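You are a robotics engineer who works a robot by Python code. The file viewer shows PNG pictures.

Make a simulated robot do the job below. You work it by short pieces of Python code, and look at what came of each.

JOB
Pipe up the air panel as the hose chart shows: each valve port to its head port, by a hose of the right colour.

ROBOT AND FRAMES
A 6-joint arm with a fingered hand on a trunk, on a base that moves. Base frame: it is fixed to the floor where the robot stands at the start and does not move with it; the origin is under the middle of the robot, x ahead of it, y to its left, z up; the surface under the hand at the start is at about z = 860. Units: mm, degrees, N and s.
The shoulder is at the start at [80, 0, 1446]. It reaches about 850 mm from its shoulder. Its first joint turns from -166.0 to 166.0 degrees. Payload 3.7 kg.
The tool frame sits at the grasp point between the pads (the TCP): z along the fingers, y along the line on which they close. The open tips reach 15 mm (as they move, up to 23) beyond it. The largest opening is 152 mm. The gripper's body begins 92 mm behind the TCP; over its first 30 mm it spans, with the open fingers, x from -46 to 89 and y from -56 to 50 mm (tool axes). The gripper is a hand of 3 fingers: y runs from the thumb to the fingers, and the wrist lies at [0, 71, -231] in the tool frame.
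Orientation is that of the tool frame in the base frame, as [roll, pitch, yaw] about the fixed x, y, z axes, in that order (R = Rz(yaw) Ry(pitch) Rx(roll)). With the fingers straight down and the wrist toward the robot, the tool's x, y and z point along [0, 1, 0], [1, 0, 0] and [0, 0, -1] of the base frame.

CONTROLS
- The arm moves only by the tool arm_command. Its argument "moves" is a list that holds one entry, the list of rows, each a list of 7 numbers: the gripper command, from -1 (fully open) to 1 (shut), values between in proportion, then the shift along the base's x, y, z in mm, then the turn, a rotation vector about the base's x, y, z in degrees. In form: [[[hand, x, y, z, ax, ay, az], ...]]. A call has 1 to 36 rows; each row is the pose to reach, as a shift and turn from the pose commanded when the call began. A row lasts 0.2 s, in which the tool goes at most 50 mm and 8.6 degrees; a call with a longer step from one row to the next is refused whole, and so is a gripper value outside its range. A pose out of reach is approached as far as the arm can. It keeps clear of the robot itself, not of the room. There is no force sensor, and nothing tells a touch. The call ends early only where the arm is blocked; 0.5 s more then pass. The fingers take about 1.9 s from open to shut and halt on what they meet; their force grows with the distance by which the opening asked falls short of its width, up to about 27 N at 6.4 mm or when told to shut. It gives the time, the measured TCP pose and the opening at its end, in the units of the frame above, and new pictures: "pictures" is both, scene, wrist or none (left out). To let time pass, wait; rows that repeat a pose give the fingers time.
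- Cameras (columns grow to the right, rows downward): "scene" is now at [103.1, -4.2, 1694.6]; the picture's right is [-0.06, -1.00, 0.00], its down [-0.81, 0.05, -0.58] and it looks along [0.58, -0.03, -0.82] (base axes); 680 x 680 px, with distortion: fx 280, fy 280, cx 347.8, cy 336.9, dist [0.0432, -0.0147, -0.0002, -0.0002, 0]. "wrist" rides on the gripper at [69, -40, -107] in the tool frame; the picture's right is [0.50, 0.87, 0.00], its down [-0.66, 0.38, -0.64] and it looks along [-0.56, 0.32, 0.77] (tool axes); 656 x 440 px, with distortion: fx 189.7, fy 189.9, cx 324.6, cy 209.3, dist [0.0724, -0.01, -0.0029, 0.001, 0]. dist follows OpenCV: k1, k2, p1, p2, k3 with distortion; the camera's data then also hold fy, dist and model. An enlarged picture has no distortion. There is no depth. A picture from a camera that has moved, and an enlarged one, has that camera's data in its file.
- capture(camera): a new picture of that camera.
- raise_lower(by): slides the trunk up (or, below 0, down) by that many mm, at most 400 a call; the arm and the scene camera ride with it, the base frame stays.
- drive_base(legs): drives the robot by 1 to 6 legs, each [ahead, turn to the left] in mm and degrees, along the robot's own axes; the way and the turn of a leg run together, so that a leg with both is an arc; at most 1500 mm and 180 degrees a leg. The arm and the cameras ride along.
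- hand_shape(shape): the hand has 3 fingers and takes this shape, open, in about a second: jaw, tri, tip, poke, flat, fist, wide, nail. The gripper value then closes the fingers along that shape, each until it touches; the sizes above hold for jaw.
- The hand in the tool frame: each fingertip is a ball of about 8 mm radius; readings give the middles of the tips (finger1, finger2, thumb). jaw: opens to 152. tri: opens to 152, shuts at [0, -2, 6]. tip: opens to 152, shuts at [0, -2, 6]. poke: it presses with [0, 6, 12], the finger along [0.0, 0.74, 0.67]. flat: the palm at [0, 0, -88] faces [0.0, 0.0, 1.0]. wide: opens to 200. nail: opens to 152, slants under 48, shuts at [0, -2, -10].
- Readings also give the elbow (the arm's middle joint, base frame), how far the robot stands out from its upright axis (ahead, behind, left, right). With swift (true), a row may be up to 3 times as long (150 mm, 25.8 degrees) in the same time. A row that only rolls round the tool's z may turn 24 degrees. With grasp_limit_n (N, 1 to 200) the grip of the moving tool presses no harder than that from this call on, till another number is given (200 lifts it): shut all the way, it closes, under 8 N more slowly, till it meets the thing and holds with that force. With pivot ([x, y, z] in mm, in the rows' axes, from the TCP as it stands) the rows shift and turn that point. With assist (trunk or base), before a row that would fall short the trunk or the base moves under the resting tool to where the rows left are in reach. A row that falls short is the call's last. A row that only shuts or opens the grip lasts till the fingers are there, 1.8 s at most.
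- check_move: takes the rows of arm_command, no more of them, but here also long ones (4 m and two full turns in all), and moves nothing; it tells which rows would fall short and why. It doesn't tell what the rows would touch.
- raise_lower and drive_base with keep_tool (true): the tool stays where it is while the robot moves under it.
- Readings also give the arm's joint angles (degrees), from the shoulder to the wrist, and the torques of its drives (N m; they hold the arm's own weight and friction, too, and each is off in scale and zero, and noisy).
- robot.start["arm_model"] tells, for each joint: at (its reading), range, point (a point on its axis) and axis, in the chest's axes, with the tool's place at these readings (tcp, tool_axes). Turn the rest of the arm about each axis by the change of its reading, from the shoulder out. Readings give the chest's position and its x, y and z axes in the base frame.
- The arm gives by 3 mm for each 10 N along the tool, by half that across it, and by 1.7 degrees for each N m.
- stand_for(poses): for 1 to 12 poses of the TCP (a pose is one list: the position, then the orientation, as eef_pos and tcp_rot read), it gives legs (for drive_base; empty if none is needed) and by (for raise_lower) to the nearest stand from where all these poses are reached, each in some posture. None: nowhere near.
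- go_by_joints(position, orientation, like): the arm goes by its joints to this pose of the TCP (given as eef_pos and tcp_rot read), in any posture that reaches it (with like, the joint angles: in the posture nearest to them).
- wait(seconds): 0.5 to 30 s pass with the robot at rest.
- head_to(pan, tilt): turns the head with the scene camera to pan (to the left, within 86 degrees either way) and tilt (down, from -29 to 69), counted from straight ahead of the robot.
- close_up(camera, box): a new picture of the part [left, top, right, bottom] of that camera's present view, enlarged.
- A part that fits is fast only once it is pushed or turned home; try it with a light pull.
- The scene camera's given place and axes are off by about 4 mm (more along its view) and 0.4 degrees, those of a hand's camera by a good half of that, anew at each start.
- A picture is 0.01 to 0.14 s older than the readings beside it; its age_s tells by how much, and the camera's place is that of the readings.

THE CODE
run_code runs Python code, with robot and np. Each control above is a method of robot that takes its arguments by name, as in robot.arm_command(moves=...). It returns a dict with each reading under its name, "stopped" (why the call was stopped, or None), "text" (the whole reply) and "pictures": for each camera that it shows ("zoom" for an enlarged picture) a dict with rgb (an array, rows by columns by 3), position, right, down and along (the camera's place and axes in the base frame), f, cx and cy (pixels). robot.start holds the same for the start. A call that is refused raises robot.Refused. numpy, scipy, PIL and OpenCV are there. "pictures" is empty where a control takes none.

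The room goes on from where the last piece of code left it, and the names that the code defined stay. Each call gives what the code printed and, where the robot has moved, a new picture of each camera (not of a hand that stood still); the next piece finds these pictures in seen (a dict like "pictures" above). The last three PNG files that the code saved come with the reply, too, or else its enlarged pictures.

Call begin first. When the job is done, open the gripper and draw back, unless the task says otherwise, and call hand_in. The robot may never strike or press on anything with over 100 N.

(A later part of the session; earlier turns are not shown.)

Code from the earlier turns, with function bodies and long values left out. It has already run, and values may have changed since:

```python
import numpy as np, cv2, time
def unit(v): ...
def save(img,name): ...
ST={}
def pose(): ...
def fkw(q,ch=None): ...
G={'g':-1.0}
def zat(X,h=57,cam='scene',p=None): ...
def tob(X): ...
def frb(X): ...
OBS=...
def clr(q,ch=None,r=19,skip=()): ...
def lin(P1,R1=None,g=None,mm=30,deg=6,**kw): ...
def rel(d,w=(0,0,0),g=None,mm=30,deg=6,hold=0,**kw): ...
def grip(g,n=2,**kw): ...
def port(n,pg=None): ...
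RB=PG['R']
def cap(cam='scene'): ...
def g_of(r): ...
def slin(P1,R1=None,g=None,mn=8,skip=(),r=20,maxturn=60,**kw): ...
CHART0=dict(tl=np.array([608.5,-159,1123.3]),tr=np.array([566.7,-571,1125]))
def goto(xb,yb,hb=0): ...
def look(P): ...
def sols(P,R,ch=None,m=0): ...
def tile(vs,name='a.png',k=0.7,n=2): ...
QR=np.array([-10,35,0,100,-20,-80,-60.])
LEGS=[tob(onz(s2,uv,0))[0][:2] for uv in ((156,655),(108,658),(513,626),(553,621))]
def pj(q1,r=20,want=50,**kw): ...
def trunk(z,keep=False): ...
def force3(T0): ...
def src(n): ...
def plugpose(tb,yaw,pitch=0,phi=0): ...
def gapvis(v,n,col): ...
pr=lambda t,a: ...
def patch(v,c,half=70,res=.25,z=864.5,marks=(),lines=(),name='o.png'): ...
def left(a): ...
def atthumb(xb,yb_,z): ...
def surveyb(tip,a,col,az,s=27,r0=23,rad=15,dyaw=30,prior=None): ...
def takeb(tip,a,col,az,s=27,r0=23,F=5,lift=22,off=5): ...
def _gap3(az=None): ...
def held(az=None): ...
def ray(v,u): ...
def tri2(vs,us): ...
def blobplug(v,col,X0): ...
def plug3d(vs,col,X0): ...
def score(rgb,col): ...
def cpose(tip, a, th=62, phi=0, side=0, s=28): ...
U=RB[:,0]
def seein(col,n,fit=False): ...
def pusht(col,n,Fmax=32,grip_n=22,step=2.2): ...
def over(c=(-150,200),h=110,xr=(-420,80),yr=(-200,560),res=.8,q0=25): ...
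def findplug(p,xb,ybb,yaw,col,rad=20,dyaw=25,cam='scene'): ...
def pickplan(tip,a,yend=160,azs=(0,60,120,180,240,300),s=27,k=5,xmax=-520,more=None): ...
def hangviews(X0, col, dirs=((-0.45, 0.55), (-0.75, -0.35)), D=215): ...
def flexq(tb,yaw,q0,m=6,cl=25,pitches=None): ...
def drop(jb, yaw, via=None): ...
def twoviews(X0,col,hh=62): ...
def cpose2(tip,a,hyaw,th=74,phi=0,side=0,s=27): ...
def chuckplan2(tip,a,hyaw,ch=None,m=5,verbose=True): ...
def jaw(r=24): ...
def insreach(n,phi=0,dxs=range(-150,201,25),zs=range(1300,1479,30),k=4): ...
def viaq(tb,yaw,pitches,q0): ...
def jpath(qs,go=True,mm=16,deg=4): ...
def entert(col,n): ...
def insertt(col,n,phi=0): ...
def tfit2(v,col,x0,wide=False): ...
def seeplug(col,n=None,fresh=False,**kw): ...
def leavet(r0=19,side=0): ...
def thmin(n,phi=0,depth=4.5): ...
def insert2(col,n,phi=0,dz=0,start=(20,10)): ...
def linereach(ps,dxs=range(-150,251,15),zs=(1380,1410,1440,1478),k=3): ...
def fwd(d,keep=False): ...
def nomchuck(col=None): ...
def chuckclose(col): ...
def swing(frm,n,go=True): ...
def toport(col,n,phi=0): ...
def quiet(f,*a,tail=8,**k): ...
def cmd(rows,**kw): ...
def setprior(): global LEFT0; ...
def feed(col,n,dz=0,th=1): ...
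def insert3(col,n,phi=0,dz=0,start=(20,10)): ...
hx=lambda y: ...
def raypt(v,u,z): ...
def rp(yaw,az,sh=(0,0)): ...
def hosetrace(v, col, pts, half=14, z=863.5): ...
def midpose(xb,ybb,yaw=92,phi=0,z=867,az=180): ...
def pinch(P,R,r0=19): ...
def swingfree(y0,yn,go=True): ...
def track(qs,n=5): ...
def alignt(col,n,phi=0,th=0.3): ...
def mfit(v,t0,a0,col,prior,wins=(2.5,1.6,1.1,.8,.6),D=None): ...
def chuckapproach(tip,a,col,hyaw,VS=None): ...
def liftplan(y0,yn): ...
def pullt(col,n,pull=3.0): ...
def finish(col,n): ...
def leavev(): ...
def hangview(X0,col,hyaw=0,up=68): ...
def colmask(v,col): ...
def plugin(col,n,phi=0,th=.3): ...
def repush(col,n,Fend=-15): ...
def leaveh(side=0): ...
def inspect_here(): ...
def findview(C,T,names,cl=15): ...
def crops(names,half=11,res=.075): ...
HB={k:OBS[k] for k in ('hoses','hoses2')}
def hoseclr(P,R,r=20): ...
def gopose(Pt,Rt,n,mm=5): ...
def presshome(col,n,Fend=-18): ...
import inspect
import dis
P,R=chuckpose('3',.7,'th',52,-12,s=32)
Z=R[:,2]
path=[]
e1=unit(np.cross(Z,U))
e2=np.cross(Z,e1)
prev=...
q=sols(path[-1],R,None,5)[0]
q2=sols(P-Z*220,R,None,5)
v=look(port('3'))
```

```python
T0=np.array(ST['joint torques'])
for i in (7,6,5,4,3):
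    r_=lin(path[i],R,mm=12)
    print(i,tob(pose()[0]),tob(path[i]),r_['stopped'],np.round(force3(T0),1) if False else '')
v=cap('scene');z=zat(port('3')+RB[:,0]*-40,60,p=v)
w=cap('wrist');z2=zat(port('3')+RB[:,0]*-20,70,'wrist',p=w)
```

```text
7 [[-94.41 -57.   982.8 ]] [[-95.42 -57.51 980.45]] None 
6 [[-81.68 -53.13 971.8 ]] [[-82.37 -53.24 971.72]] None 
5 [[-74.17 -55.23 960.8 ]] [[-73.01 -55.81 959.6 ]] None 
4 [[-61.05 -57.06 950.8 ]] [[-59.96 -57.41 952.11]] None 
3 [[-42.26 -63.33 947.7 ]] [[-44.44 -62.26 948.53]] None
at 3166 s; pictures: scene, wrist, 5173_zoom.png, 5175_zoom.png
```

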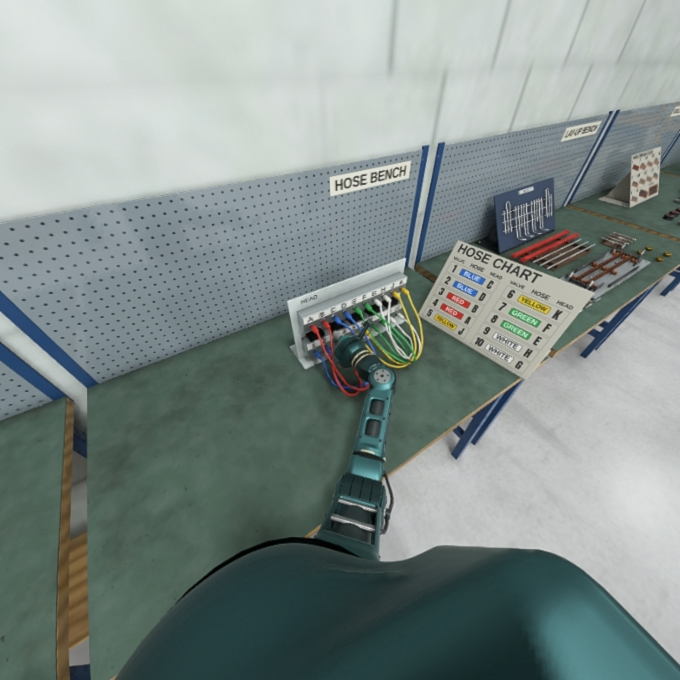

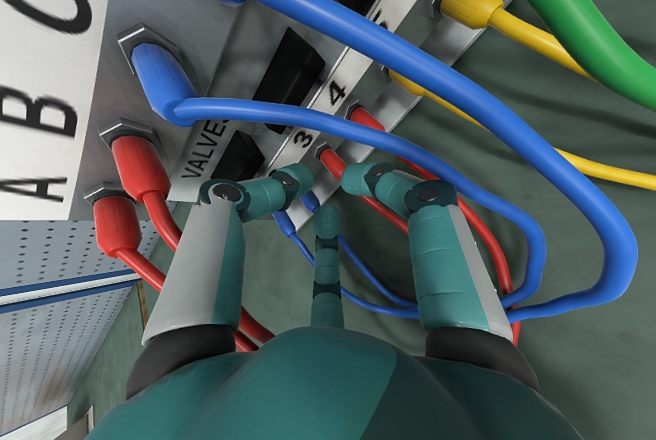

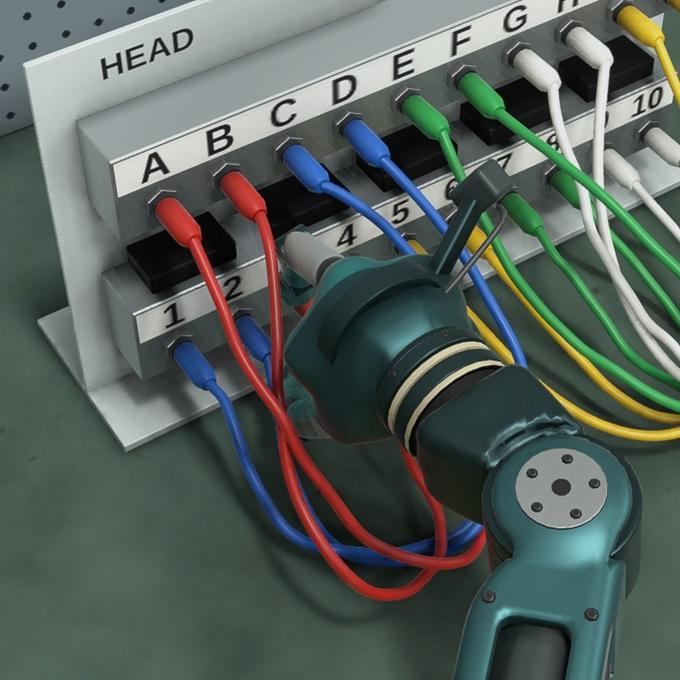

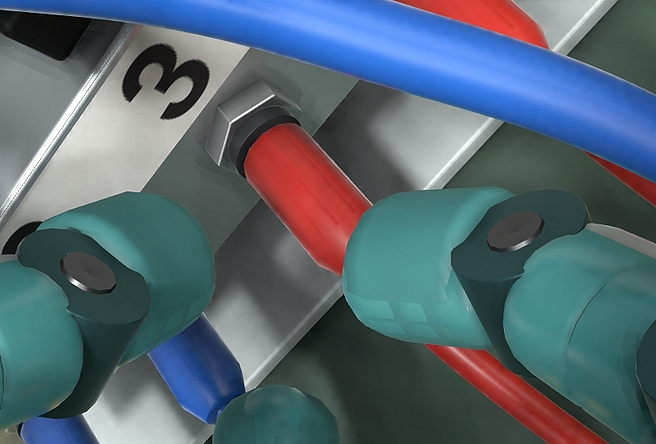

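```python
gopose(path[2],R,'3');gopose(path[1],R,'3')
print(tob(pose()[0]),tob(path[1]))
w=cap('wrist');z2=zat(port('3')+RB[:,0]*-20,70,'wrist',p=w)
```

```text
corr [ 3.2  1.9 -0.4] ['(3)', '(4)'] step [ 6.4 -2.9 -7.9]
corr [1.8 3.3 0. ] ['(4)'] step [ 7.3 -1.8 -5.8]
[[-30.61 -67.95 935.5 ]] [[-31.15 -69.38 934.24]]
at 3168 s; pictures: scene, wrist, 5182_zoom.png, 5183_zoom.png, 5186_zoom.png
```

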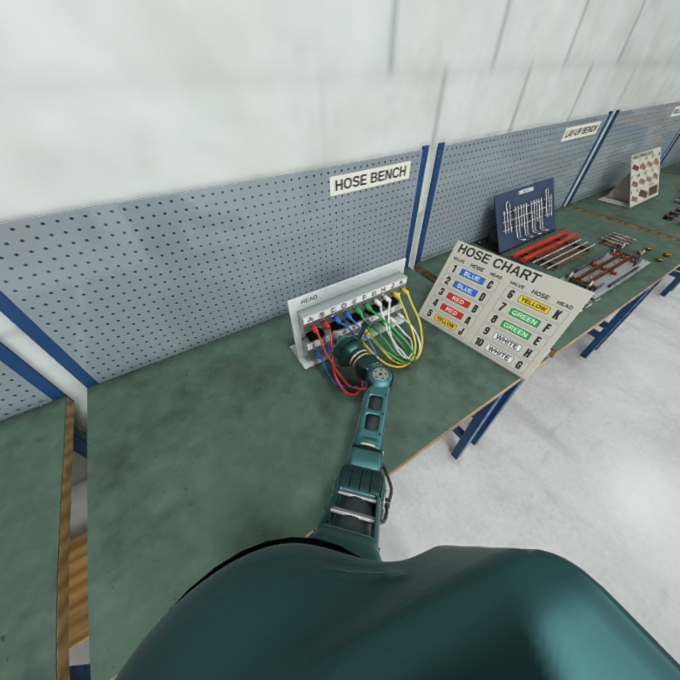

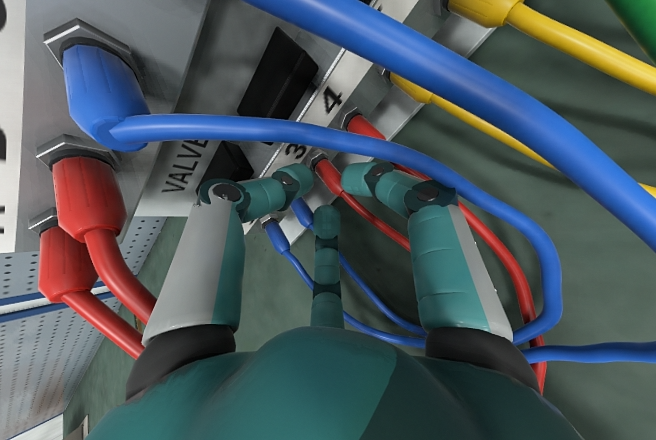

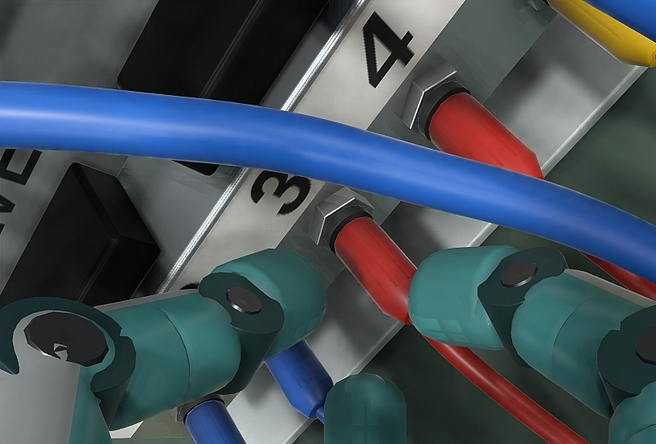

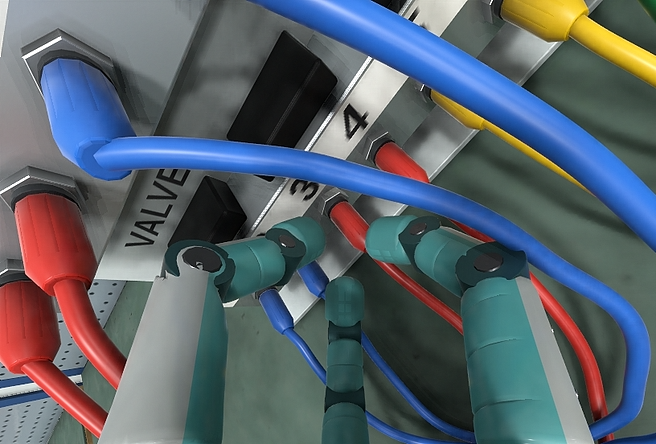

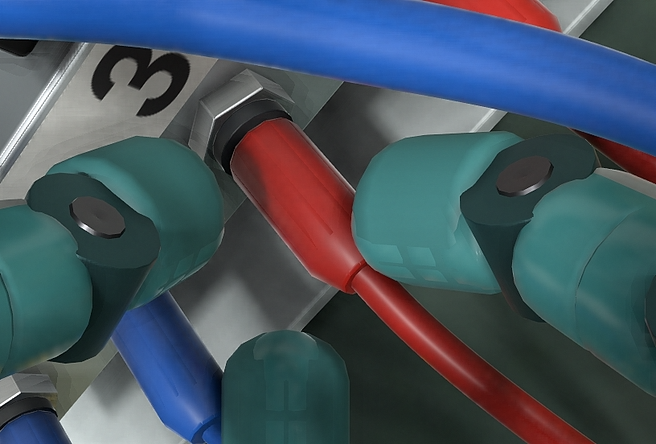

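```python
gopose(P,R,'3');gopose(P,R,'3')
print(tob(pose()[0]),tob(P))
w=cap('wrist');z2=zat(port('3')+RB[:,0]*-20,70,'wrist',p=w)
```

```text
corr [ 1.9  2.  -0.3] ['(4)'] step [ 8.  -4.9 -8.2]
corr [2.1 1.9 0.1] ['(4)'] step [-0.4 -0.1  0.3]
[[-22.34 -72.99 927.7 ]] [[-24.5 -74.9 927.5]]
at 3170 s; pictures: scene, wrist, 5193_zoom.png, 5194_zoom.png, 5197_zoom.png
```

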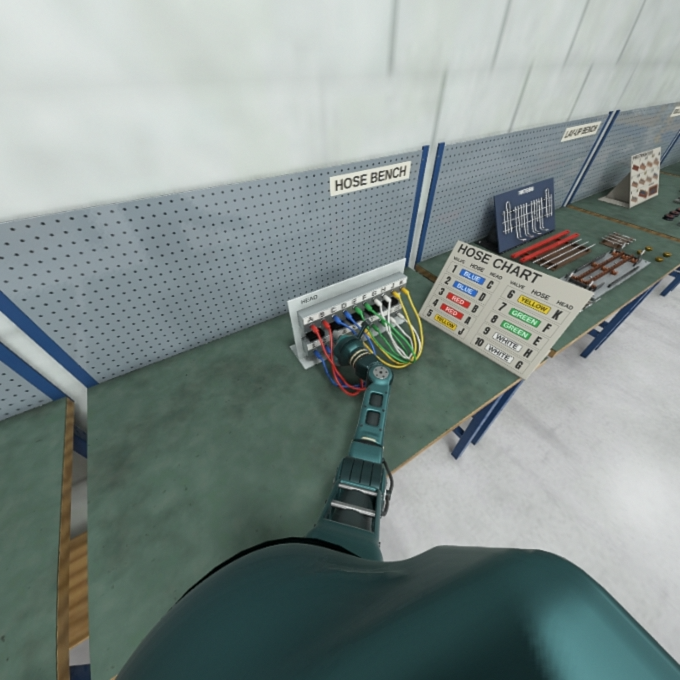

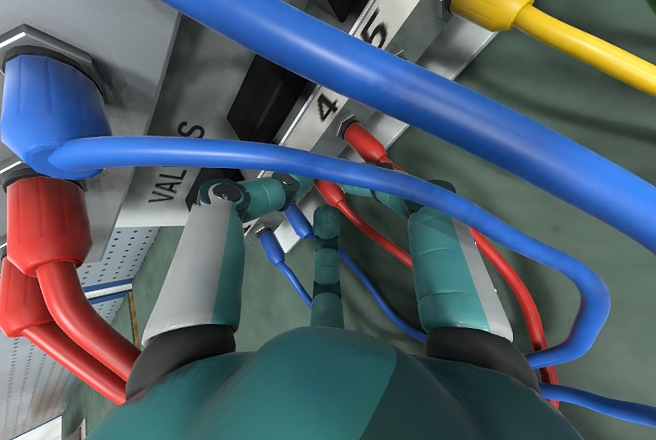

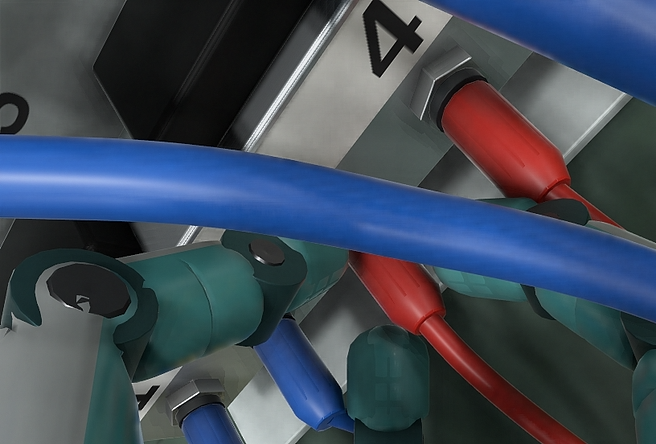

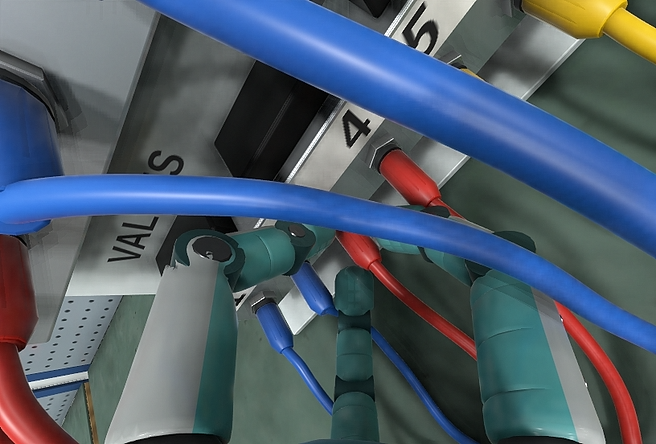

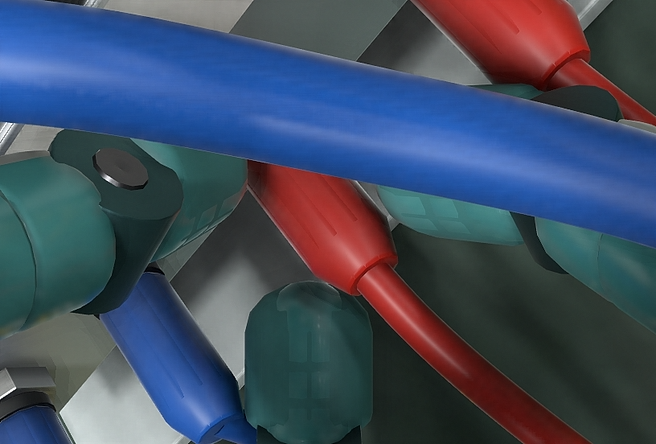

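```python
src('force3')
dis.dis(presshome)
```

```text
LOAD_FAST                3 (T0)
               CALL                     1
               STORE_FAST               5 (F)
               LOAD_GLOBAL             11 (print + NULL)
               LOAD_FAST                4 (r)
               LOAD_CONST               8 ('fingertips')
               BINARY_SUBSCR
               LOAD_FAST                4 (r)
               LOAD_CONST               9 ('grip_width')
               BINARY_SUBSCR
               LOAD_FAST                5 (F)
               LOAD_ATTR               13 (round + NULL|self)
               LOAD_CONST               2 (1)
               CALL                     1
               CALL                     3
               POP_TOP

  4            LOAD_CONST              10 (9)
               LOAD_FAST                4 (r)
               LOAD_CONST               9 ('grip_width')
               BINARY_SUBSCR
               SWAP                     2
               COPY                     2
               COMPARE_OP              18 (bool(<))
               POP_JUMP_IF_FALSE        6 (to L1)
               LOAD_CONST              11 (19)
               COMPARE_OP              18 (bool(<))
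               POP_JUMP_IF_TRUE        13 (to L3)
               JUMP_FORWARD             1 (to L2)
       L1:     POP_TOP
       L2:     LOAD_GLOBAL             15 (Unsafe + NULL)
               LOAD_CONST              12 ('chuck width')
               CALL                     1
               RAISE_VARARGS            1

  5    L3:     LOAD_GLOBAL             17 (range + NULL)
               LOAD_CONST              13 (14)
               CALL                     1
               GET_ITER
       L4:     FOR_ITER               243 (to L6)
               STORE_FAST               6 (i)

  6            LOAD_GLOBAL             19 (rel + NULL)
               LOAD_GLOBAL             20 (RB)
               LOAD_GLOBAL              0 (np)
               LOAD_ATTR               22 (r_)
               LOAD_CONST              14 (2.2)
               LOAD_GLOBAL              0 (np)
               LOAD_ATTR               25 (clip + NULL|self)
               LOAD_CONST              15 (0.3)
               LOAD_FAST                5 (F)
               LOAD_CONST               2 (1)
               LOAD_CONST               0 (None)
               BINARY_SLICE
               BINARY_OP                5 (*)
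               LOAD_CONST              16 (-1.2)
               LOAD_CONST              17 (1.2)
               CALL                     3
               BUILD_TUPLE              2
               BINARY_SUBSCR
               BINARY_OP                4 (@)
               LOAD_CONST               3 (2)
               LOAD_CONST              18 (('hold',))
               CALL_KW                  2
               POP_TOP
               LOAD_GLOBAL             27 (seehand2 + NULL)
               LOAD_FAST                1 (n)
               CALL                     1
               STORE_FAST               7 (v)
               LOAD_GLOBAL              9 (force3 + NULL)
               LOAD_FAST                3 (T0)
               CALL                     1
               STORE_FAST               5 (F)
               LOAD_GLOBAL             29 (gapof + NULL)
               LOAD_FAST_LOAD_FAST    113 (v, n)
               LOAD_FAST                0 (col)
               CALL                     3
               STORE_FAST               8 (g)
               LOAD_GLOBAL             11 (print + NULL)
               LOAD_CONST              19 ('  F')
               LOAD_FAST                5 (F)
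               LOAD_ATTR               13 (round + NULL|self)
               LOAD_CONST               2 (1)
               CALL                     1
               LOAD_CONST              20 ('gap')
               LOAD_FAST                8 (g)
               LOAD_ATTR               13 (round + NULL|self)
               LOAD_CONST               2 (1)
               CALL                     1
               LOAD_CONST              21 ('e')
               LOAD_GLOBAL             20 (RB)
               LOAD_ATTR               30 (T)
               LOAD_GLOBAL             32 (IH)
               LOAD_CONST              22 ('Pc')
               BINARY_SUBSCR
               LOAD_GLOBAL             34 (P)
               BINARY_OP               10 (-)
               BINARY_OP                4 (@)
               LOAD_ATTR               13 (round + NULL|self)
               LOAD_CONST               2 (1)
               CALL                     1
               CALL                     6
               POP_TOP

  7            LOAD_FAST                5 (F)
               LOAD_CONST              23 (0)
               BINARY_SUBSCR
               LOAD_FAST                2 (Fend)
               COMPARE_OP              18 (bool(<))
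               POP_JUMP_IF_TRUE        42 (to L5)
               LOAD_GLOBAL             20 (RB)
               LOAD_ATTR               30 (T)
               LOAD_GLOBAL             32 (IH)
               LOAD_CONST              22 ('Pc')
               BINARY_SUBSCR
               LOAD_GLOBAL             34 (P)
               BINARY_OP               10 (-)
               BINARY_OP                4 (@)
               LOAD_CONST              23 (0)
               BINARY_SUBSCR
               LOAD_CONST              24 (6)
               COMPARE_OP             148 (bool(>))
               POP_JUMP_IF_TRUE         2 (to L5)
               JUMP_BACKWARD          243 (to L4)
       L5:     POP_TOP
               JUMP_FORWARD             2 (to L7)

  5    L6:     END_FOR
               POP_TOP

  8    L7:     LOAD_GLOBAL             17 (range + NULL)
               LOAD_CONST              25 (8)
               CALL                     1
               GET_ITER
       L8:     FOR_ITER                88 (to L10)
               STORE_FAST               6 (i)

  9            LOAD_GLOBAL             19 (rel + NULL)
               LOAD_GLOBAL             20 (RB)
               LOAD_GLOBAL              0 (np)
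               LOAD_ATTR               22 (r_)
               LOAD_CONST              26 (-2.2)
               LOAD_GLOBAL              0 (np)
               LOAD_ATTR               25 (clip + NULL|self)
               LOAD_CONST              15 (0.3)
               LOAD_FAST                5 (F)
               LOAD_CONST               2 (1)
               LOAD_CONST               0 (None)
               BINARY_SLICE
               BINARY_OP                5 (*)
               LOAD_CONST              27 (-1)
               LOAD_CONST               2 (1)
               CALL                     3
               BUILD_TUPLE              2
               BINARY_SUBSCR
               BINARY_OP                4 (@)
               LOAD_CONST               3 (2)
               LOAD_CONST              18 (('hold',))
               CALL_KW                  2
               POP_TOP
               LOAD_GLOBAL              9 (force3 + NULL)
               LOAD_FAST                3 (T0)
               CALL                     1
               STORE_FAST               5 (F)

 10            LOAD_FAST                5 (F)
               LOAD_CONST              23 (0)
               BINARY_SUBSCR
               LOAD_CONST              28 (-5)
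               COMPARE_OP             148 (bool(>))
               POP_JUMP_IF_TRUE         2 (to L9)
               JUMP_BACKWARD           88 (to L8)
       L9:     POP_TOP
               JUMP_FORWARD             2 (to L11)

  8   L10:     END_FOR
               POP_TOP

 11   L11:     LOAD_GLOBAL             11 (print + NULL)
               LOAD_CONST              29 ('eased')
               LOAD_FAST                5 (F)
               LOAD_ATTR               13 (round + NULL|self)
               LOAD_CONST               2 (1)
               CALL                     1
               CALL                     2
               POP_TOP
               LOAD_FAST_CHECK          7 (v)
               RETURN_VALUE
at 3170 s; pictures: none, as the robot has not moved
```

```python
T0=np.array(ST['joint torques'])
grip(1,n=2,grasp_limit_n=4);r=grip(1,n=3,grasp_limit_n=20);F=force3(T0);print(r['fingertips'],r['grip_width'],F.round(1))
assert 9<r['grip_width']<19
Ps=pose()[0].copy()
for i in range(12):
    rel(RB@np.r_[2.2,np.clip(.3*F[1:],-1.2,1.2)],hold=2);F=force3(T0);e=RB.T@(pose()[0]-Ps)
    print(F.round(1),e.round(1))
    if F[0]<-18 or e[0]>6: break
w=cap('wrist');z2=zat(port('3')+RB[:,0]*-20,70,'wrist',p=w)
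for i in range(8):
    rel(RB@np.r_[-2.2,np.clip(.3*F[1:],-1,1)],hold=2);F=force3(T0);print('ease',F.round(1),(RB.T@(pose()[0]-Ps)).round(1))
    if F[0]>-5: break
```

```text
[[14.7, 8.5, 6.2], [-8.6, 5.9, 4.8], [0.4, -9.9, 4.9]] 10.6 [2.3 0.1 2.6]
[-0.   0.6  2.4] [ 0.3 -0.1  0.3]
[-3.4  1.5  1.3] [ 1.4 -0.3  2.6]
[-5.4 -0.3  0.8] [ 1.6 -0.1  2.8]
[-8.6  0.5  0.5] [3.  0.5 2.1]
[-10.6   0.9   0.8] [3.2 0.1 2.7]
[-14.    1.4   2.1] [ 5.3 -0.2  3.5]
[-13.5   1.    2.1] [7.2 0.3 4.7]
ease [-11.3   0.3   1.6] [7.1 0.3 4.8]
ease [-6.5 -1.   0.6] [6.9 0.3 4.9]
ease [-2.1 -1.5  0.2] [6.5 0.2 5.5]
at 3182 s; pictures: scene, wrist, 5209_zoom.png
```

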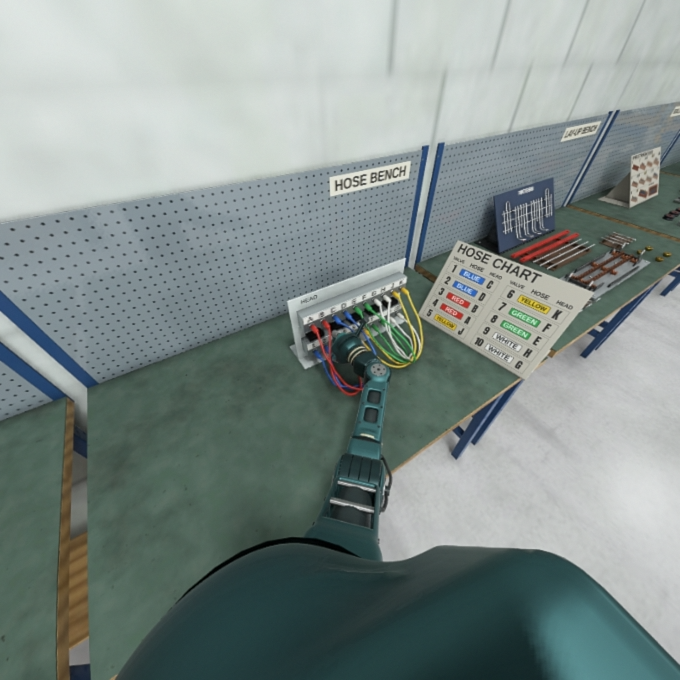

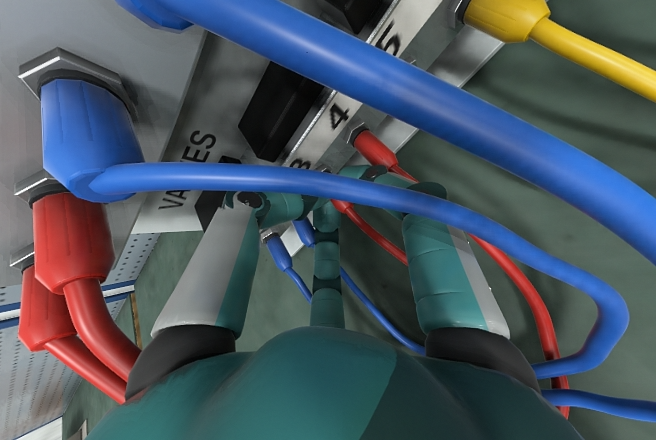

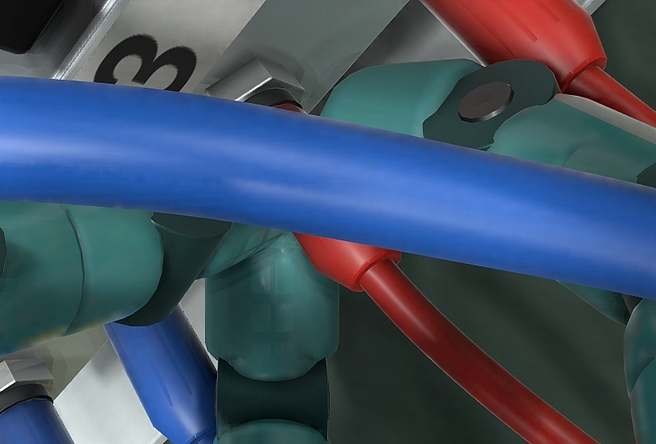

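```python
grip(g_of(20),n=4,grasp_limit_n=200)
print(tob(pose()[0]),force3(T0).round(1))
off=RB@np.array([2,2,0.])
lin(P+off,R,mm=6,hold=1)
for i in (1,2,3):
    r_=lin(path[i]+off,R,mm=8);print(i,tob(pose()[0]),r_['stopped'])
w=cap('wrist');z2=zat(port('3')+RB[:,0]*-10,40,'wrist',p=w)
for i in (4,5,6,7,8,9):
    r_=lin(path[i]+off*(i<8),R,mm=12);print(i,tob(pose()[0]),r_['stopped'])
lin(P-Z*220,R,mm=25)
print(tob(pose()[0]))
```

```text
[[-14.74 -73.37 931.6 ]] [ 0.4 -3.8  0.3]
1 [[-30.01 -66.27 935.6 ]] None
2 [[-36.93 -65.7  940.5 ]] None
3 [[-41.55 -60.82 948.3 ]] None
4 [[-58.2  -56.51 952.9 ]] None
5 [[-71.21 -51.45 957.9 ]] None
6 [[-81.31 -52.08 970.8 ]] None
7 [[-92.43 -55.85 982.7 ]] None
8 [[-110.91  -60.42  994.9 ]] None
9 [[-128.22  -59.82 1005.5 ]] None
[[-197.56  -46.32 1056.4 ]]
at 3194 s; pictures: scene, wrist, 5220_zoom.png
```

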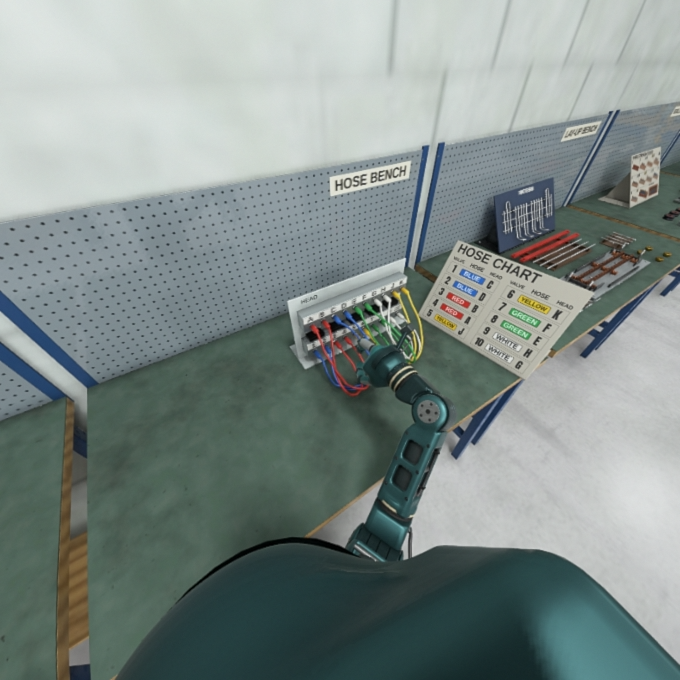

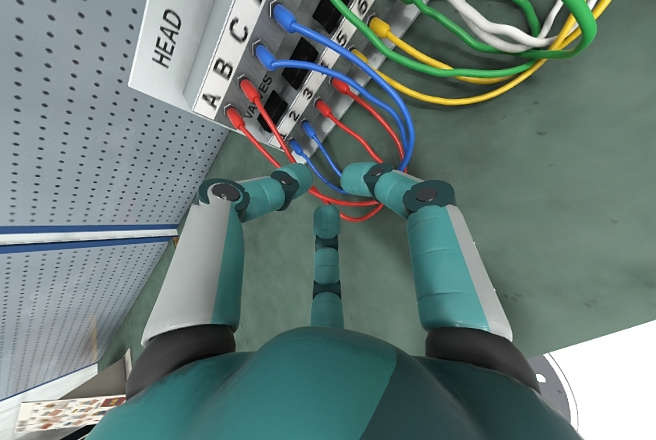

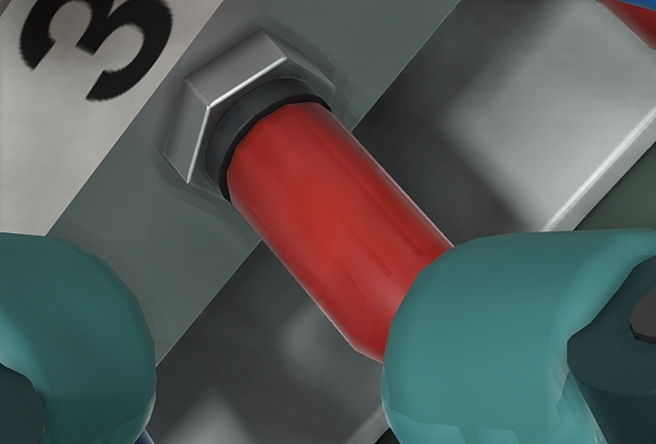

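```python
OBS.update(HB)
print(QR, tob(fkw(np.array(QR))[0]))
trunk(1478)
print(tob(pose()[0]),clr(np.array(QR,float),r=20))
pj(QR,r=20,want=50)
print(tob(pose()[0]),np.round(ST['joint angles']),LEGS)
print({k:ST[k] for k in ST if 'stand' in k or 'elbow' in k})
```

```text
[-10.  35.   0. 100. -20. -80. -60.] [[  68.57  409.84 1121.4 ]]
[[-197.24  -45.68 1214.7 ]] (np.float64(206.0), 'peg')
[[  68.47  411.18 1277.  ]] [-10.  35.   0. 100. -20. -80. -60.] [array([-351.84,  586.85]), array([-351.79,  741.4 ]), array([-350.42, -628.66]), array([-345.68, -777.54])]
{'elbow': [487.9, 295.8, 1215.5], 'stands out': [749.0, 268.0, 304.0, 304.0]}
at 3205 s; pictures: scene, wrist
```

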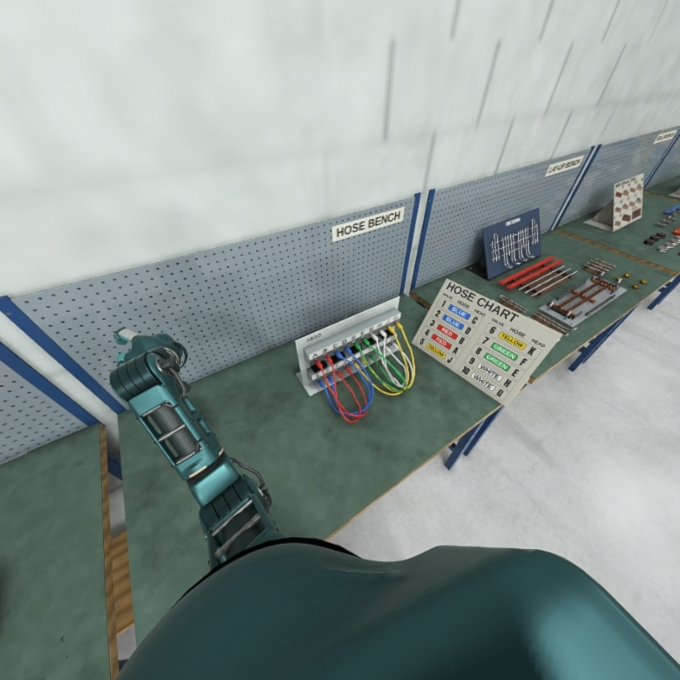

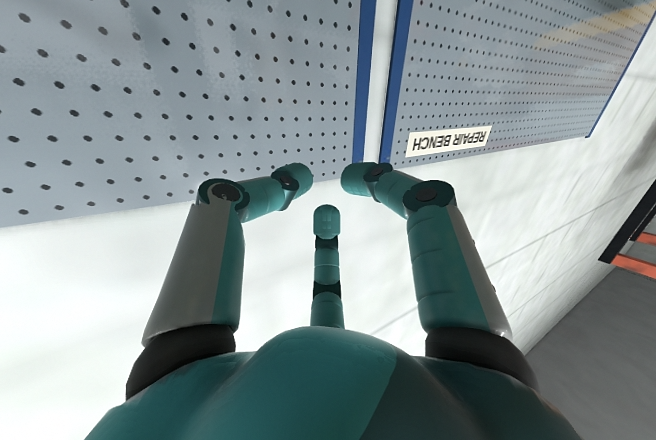

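```python
goto(-705,-172,0)
o=findview([-28,-114,1185],[-3,-114,990],['3','5','C','D','E'])
print(type(o),o if not isinstance(o,list) else o[:2])
```

```text
base [-710.58 -164.04    1.16]
(5, 5, (-0.7, -0.45), array([  4.1,  31.8,   0. ,  82. ,  21.9, -83.2,  74.7]), (np.float64(18.7), 'hblock'))
(5, 5, (-0.7, -0.45), array([  4. ,  31.7,   0. ,  82.3,  21.5, -83.1,  75.3]), (np.float64(19.2), 'hoses'))
<class 'numpy.ndarray'> [  4.1  31.8   0.   82.   21.9 -83.2  74.7]
at 3215 s; pictures: scene, wrist
```

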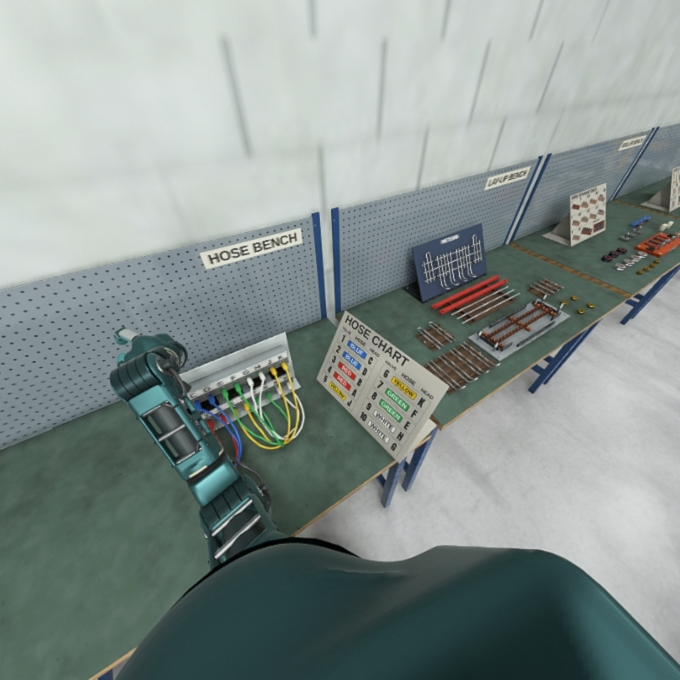

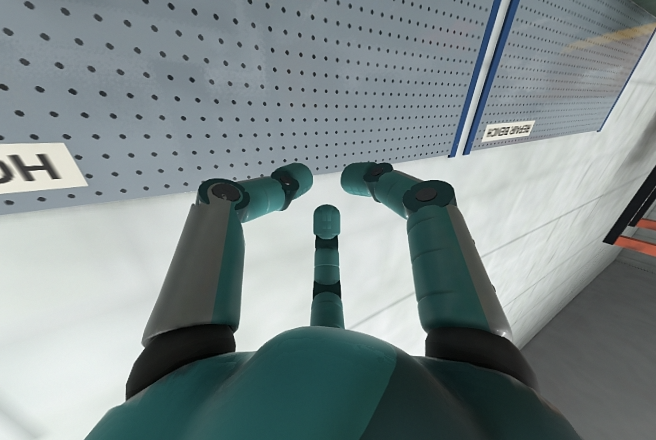

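```python
grip(g_of(18),n=2)
pj(o,r=18,want=20)
out=crops(['3','4','5','B','C','D','E','F'])
print(type(out),len(out) if out is not None else None)
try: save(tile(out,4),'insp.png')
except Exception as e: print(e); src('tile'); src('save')
```

```text
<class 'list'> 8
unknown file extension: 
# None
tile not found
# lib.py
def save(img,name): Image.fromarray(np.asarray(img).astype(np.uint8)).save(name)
at 3223 s; pictures: scene, wrist, 5244_zoom.png, 5245_zoom.png, 5246_zoom.png
```

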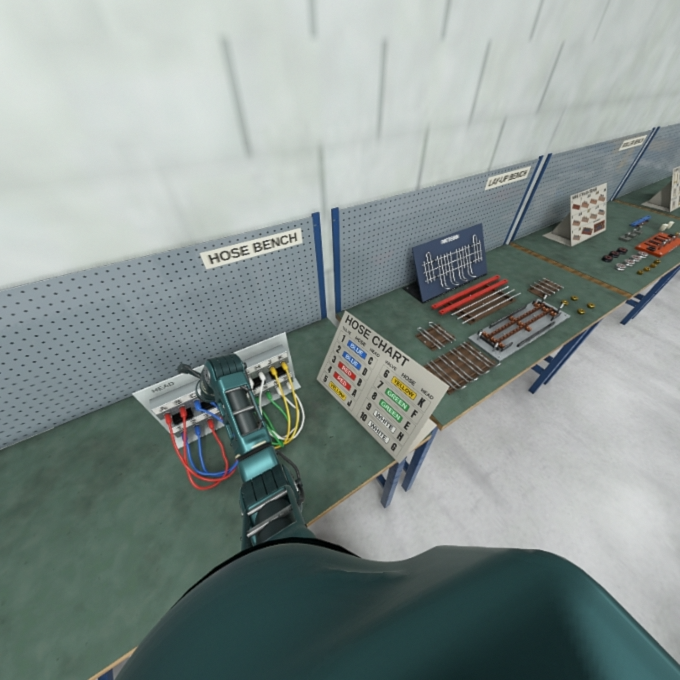

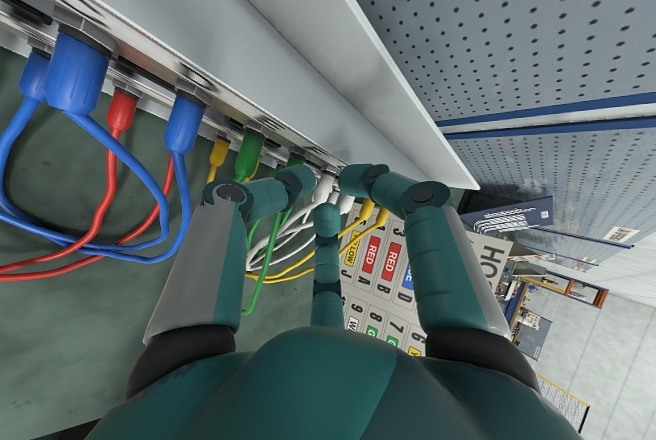

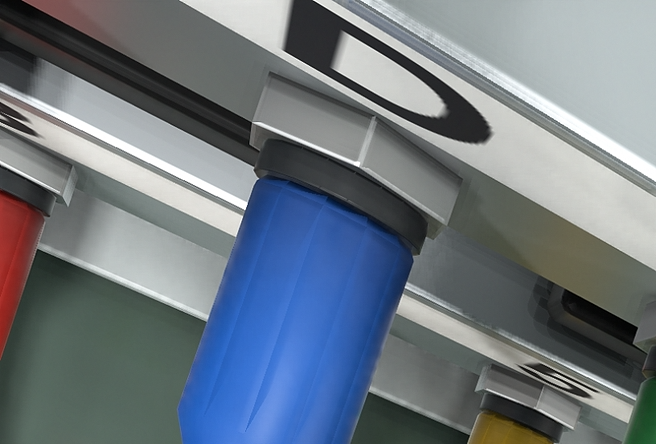

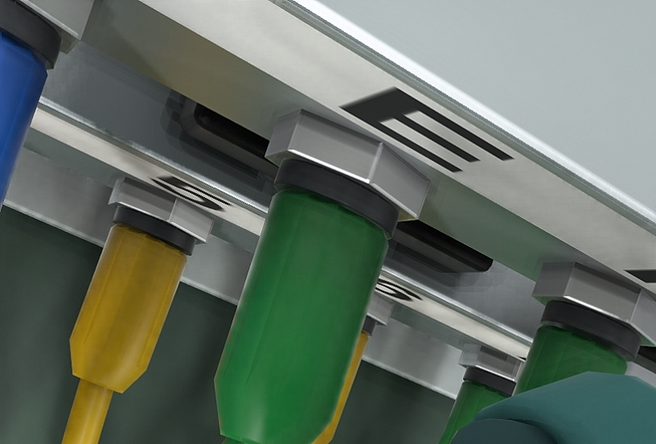

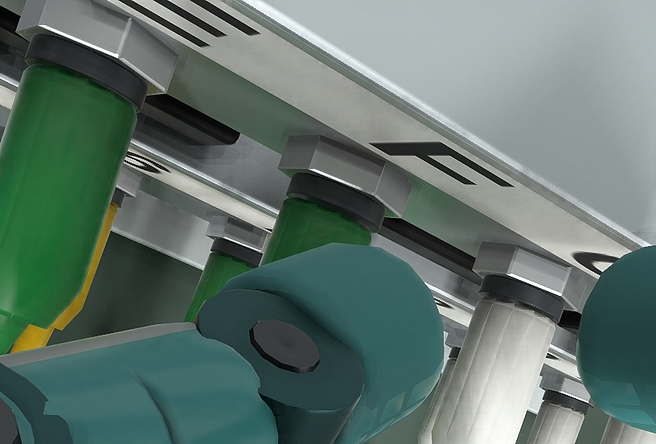

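```python
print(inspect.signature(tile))
save(np.vstack([np.hstack(out[:4]),np.hstack(out[4:])]),'insp.png')
```

```text
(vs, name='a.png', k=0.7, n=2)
at 3223 s; pictures: insp.png
```

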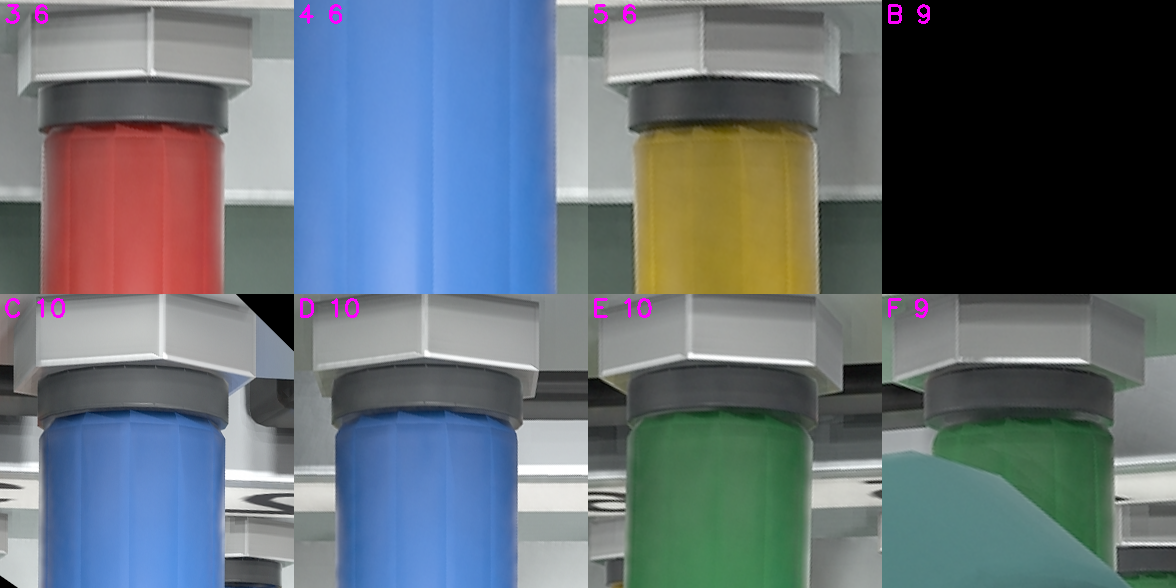

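```python
o=findview([-25,90,1150],[-3,-20,990],['1','2','4','A','B'])
pj(o,r=18,want=20)
out=crops(['1','2','3','4','A','B'])
save(np.vstack([np.hstack(out[:3]),np.hstack(out[3:])]),'insp.png')
```

```text
(0, 5, (-0.7, -0.45), array([-24.5,  44.9,   0. ,  56.2, -17.9, -80.4,  85.1]), (np.float64(21.0), 'hblock'))
(0, 5, (0.7, -0.45), array([ -31.6,   42.7,    0. ,   34.6,  -75.6,  -22. , -130.7]), (np.float64(23.6), 'hoses'))
at 3226 s; pictures: scene, wrist, insp.png
```

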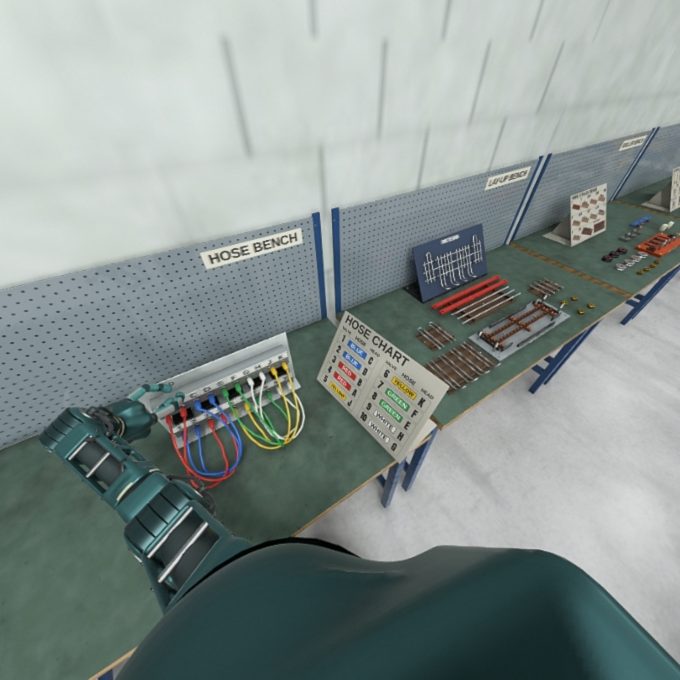

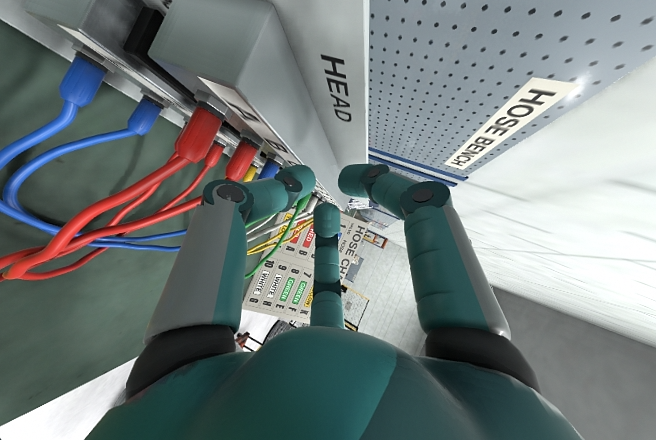

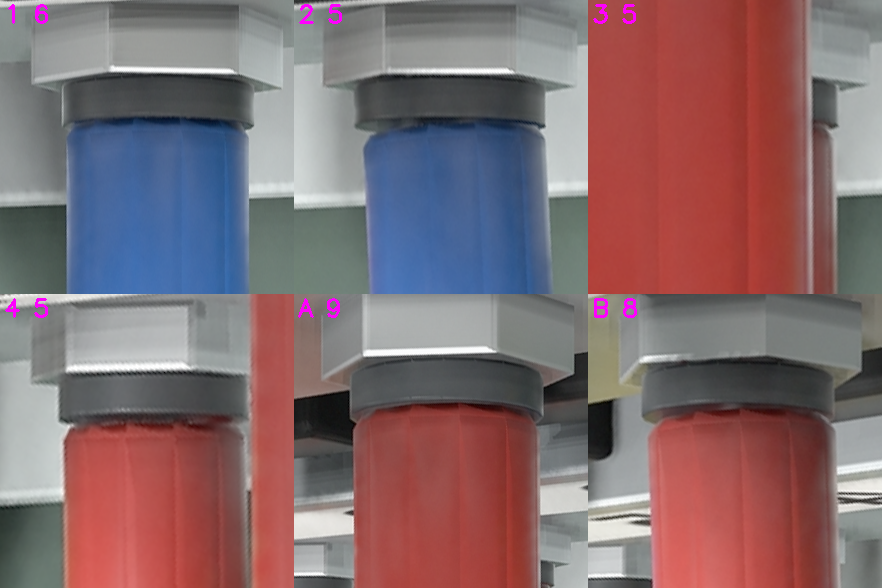

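```python
pj(QR,r=18,want=40)
v1=look(frb([-150,-300,900]))
z1=zat(frb([-130,-250,900]),75,p=v1)
goto(-740,-410,0)
v2=look(frb([-150,-420,900]))
z2=zat(frb([-130,-250,900]),75,p=v2)
z3=zat(frb([-200,-570,950]),110,p=v2)
print(tob([CHART0['tl'],CHART0['tr']]))
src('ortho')
```

```text
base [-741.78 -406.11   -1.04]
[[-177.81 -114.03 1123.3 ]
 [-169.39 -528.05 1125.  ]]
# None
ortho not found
at 3244 s; pictures: scene, wrist, 5261_zoom.png, 5264_zoom.png, 5265_zoom.png
```

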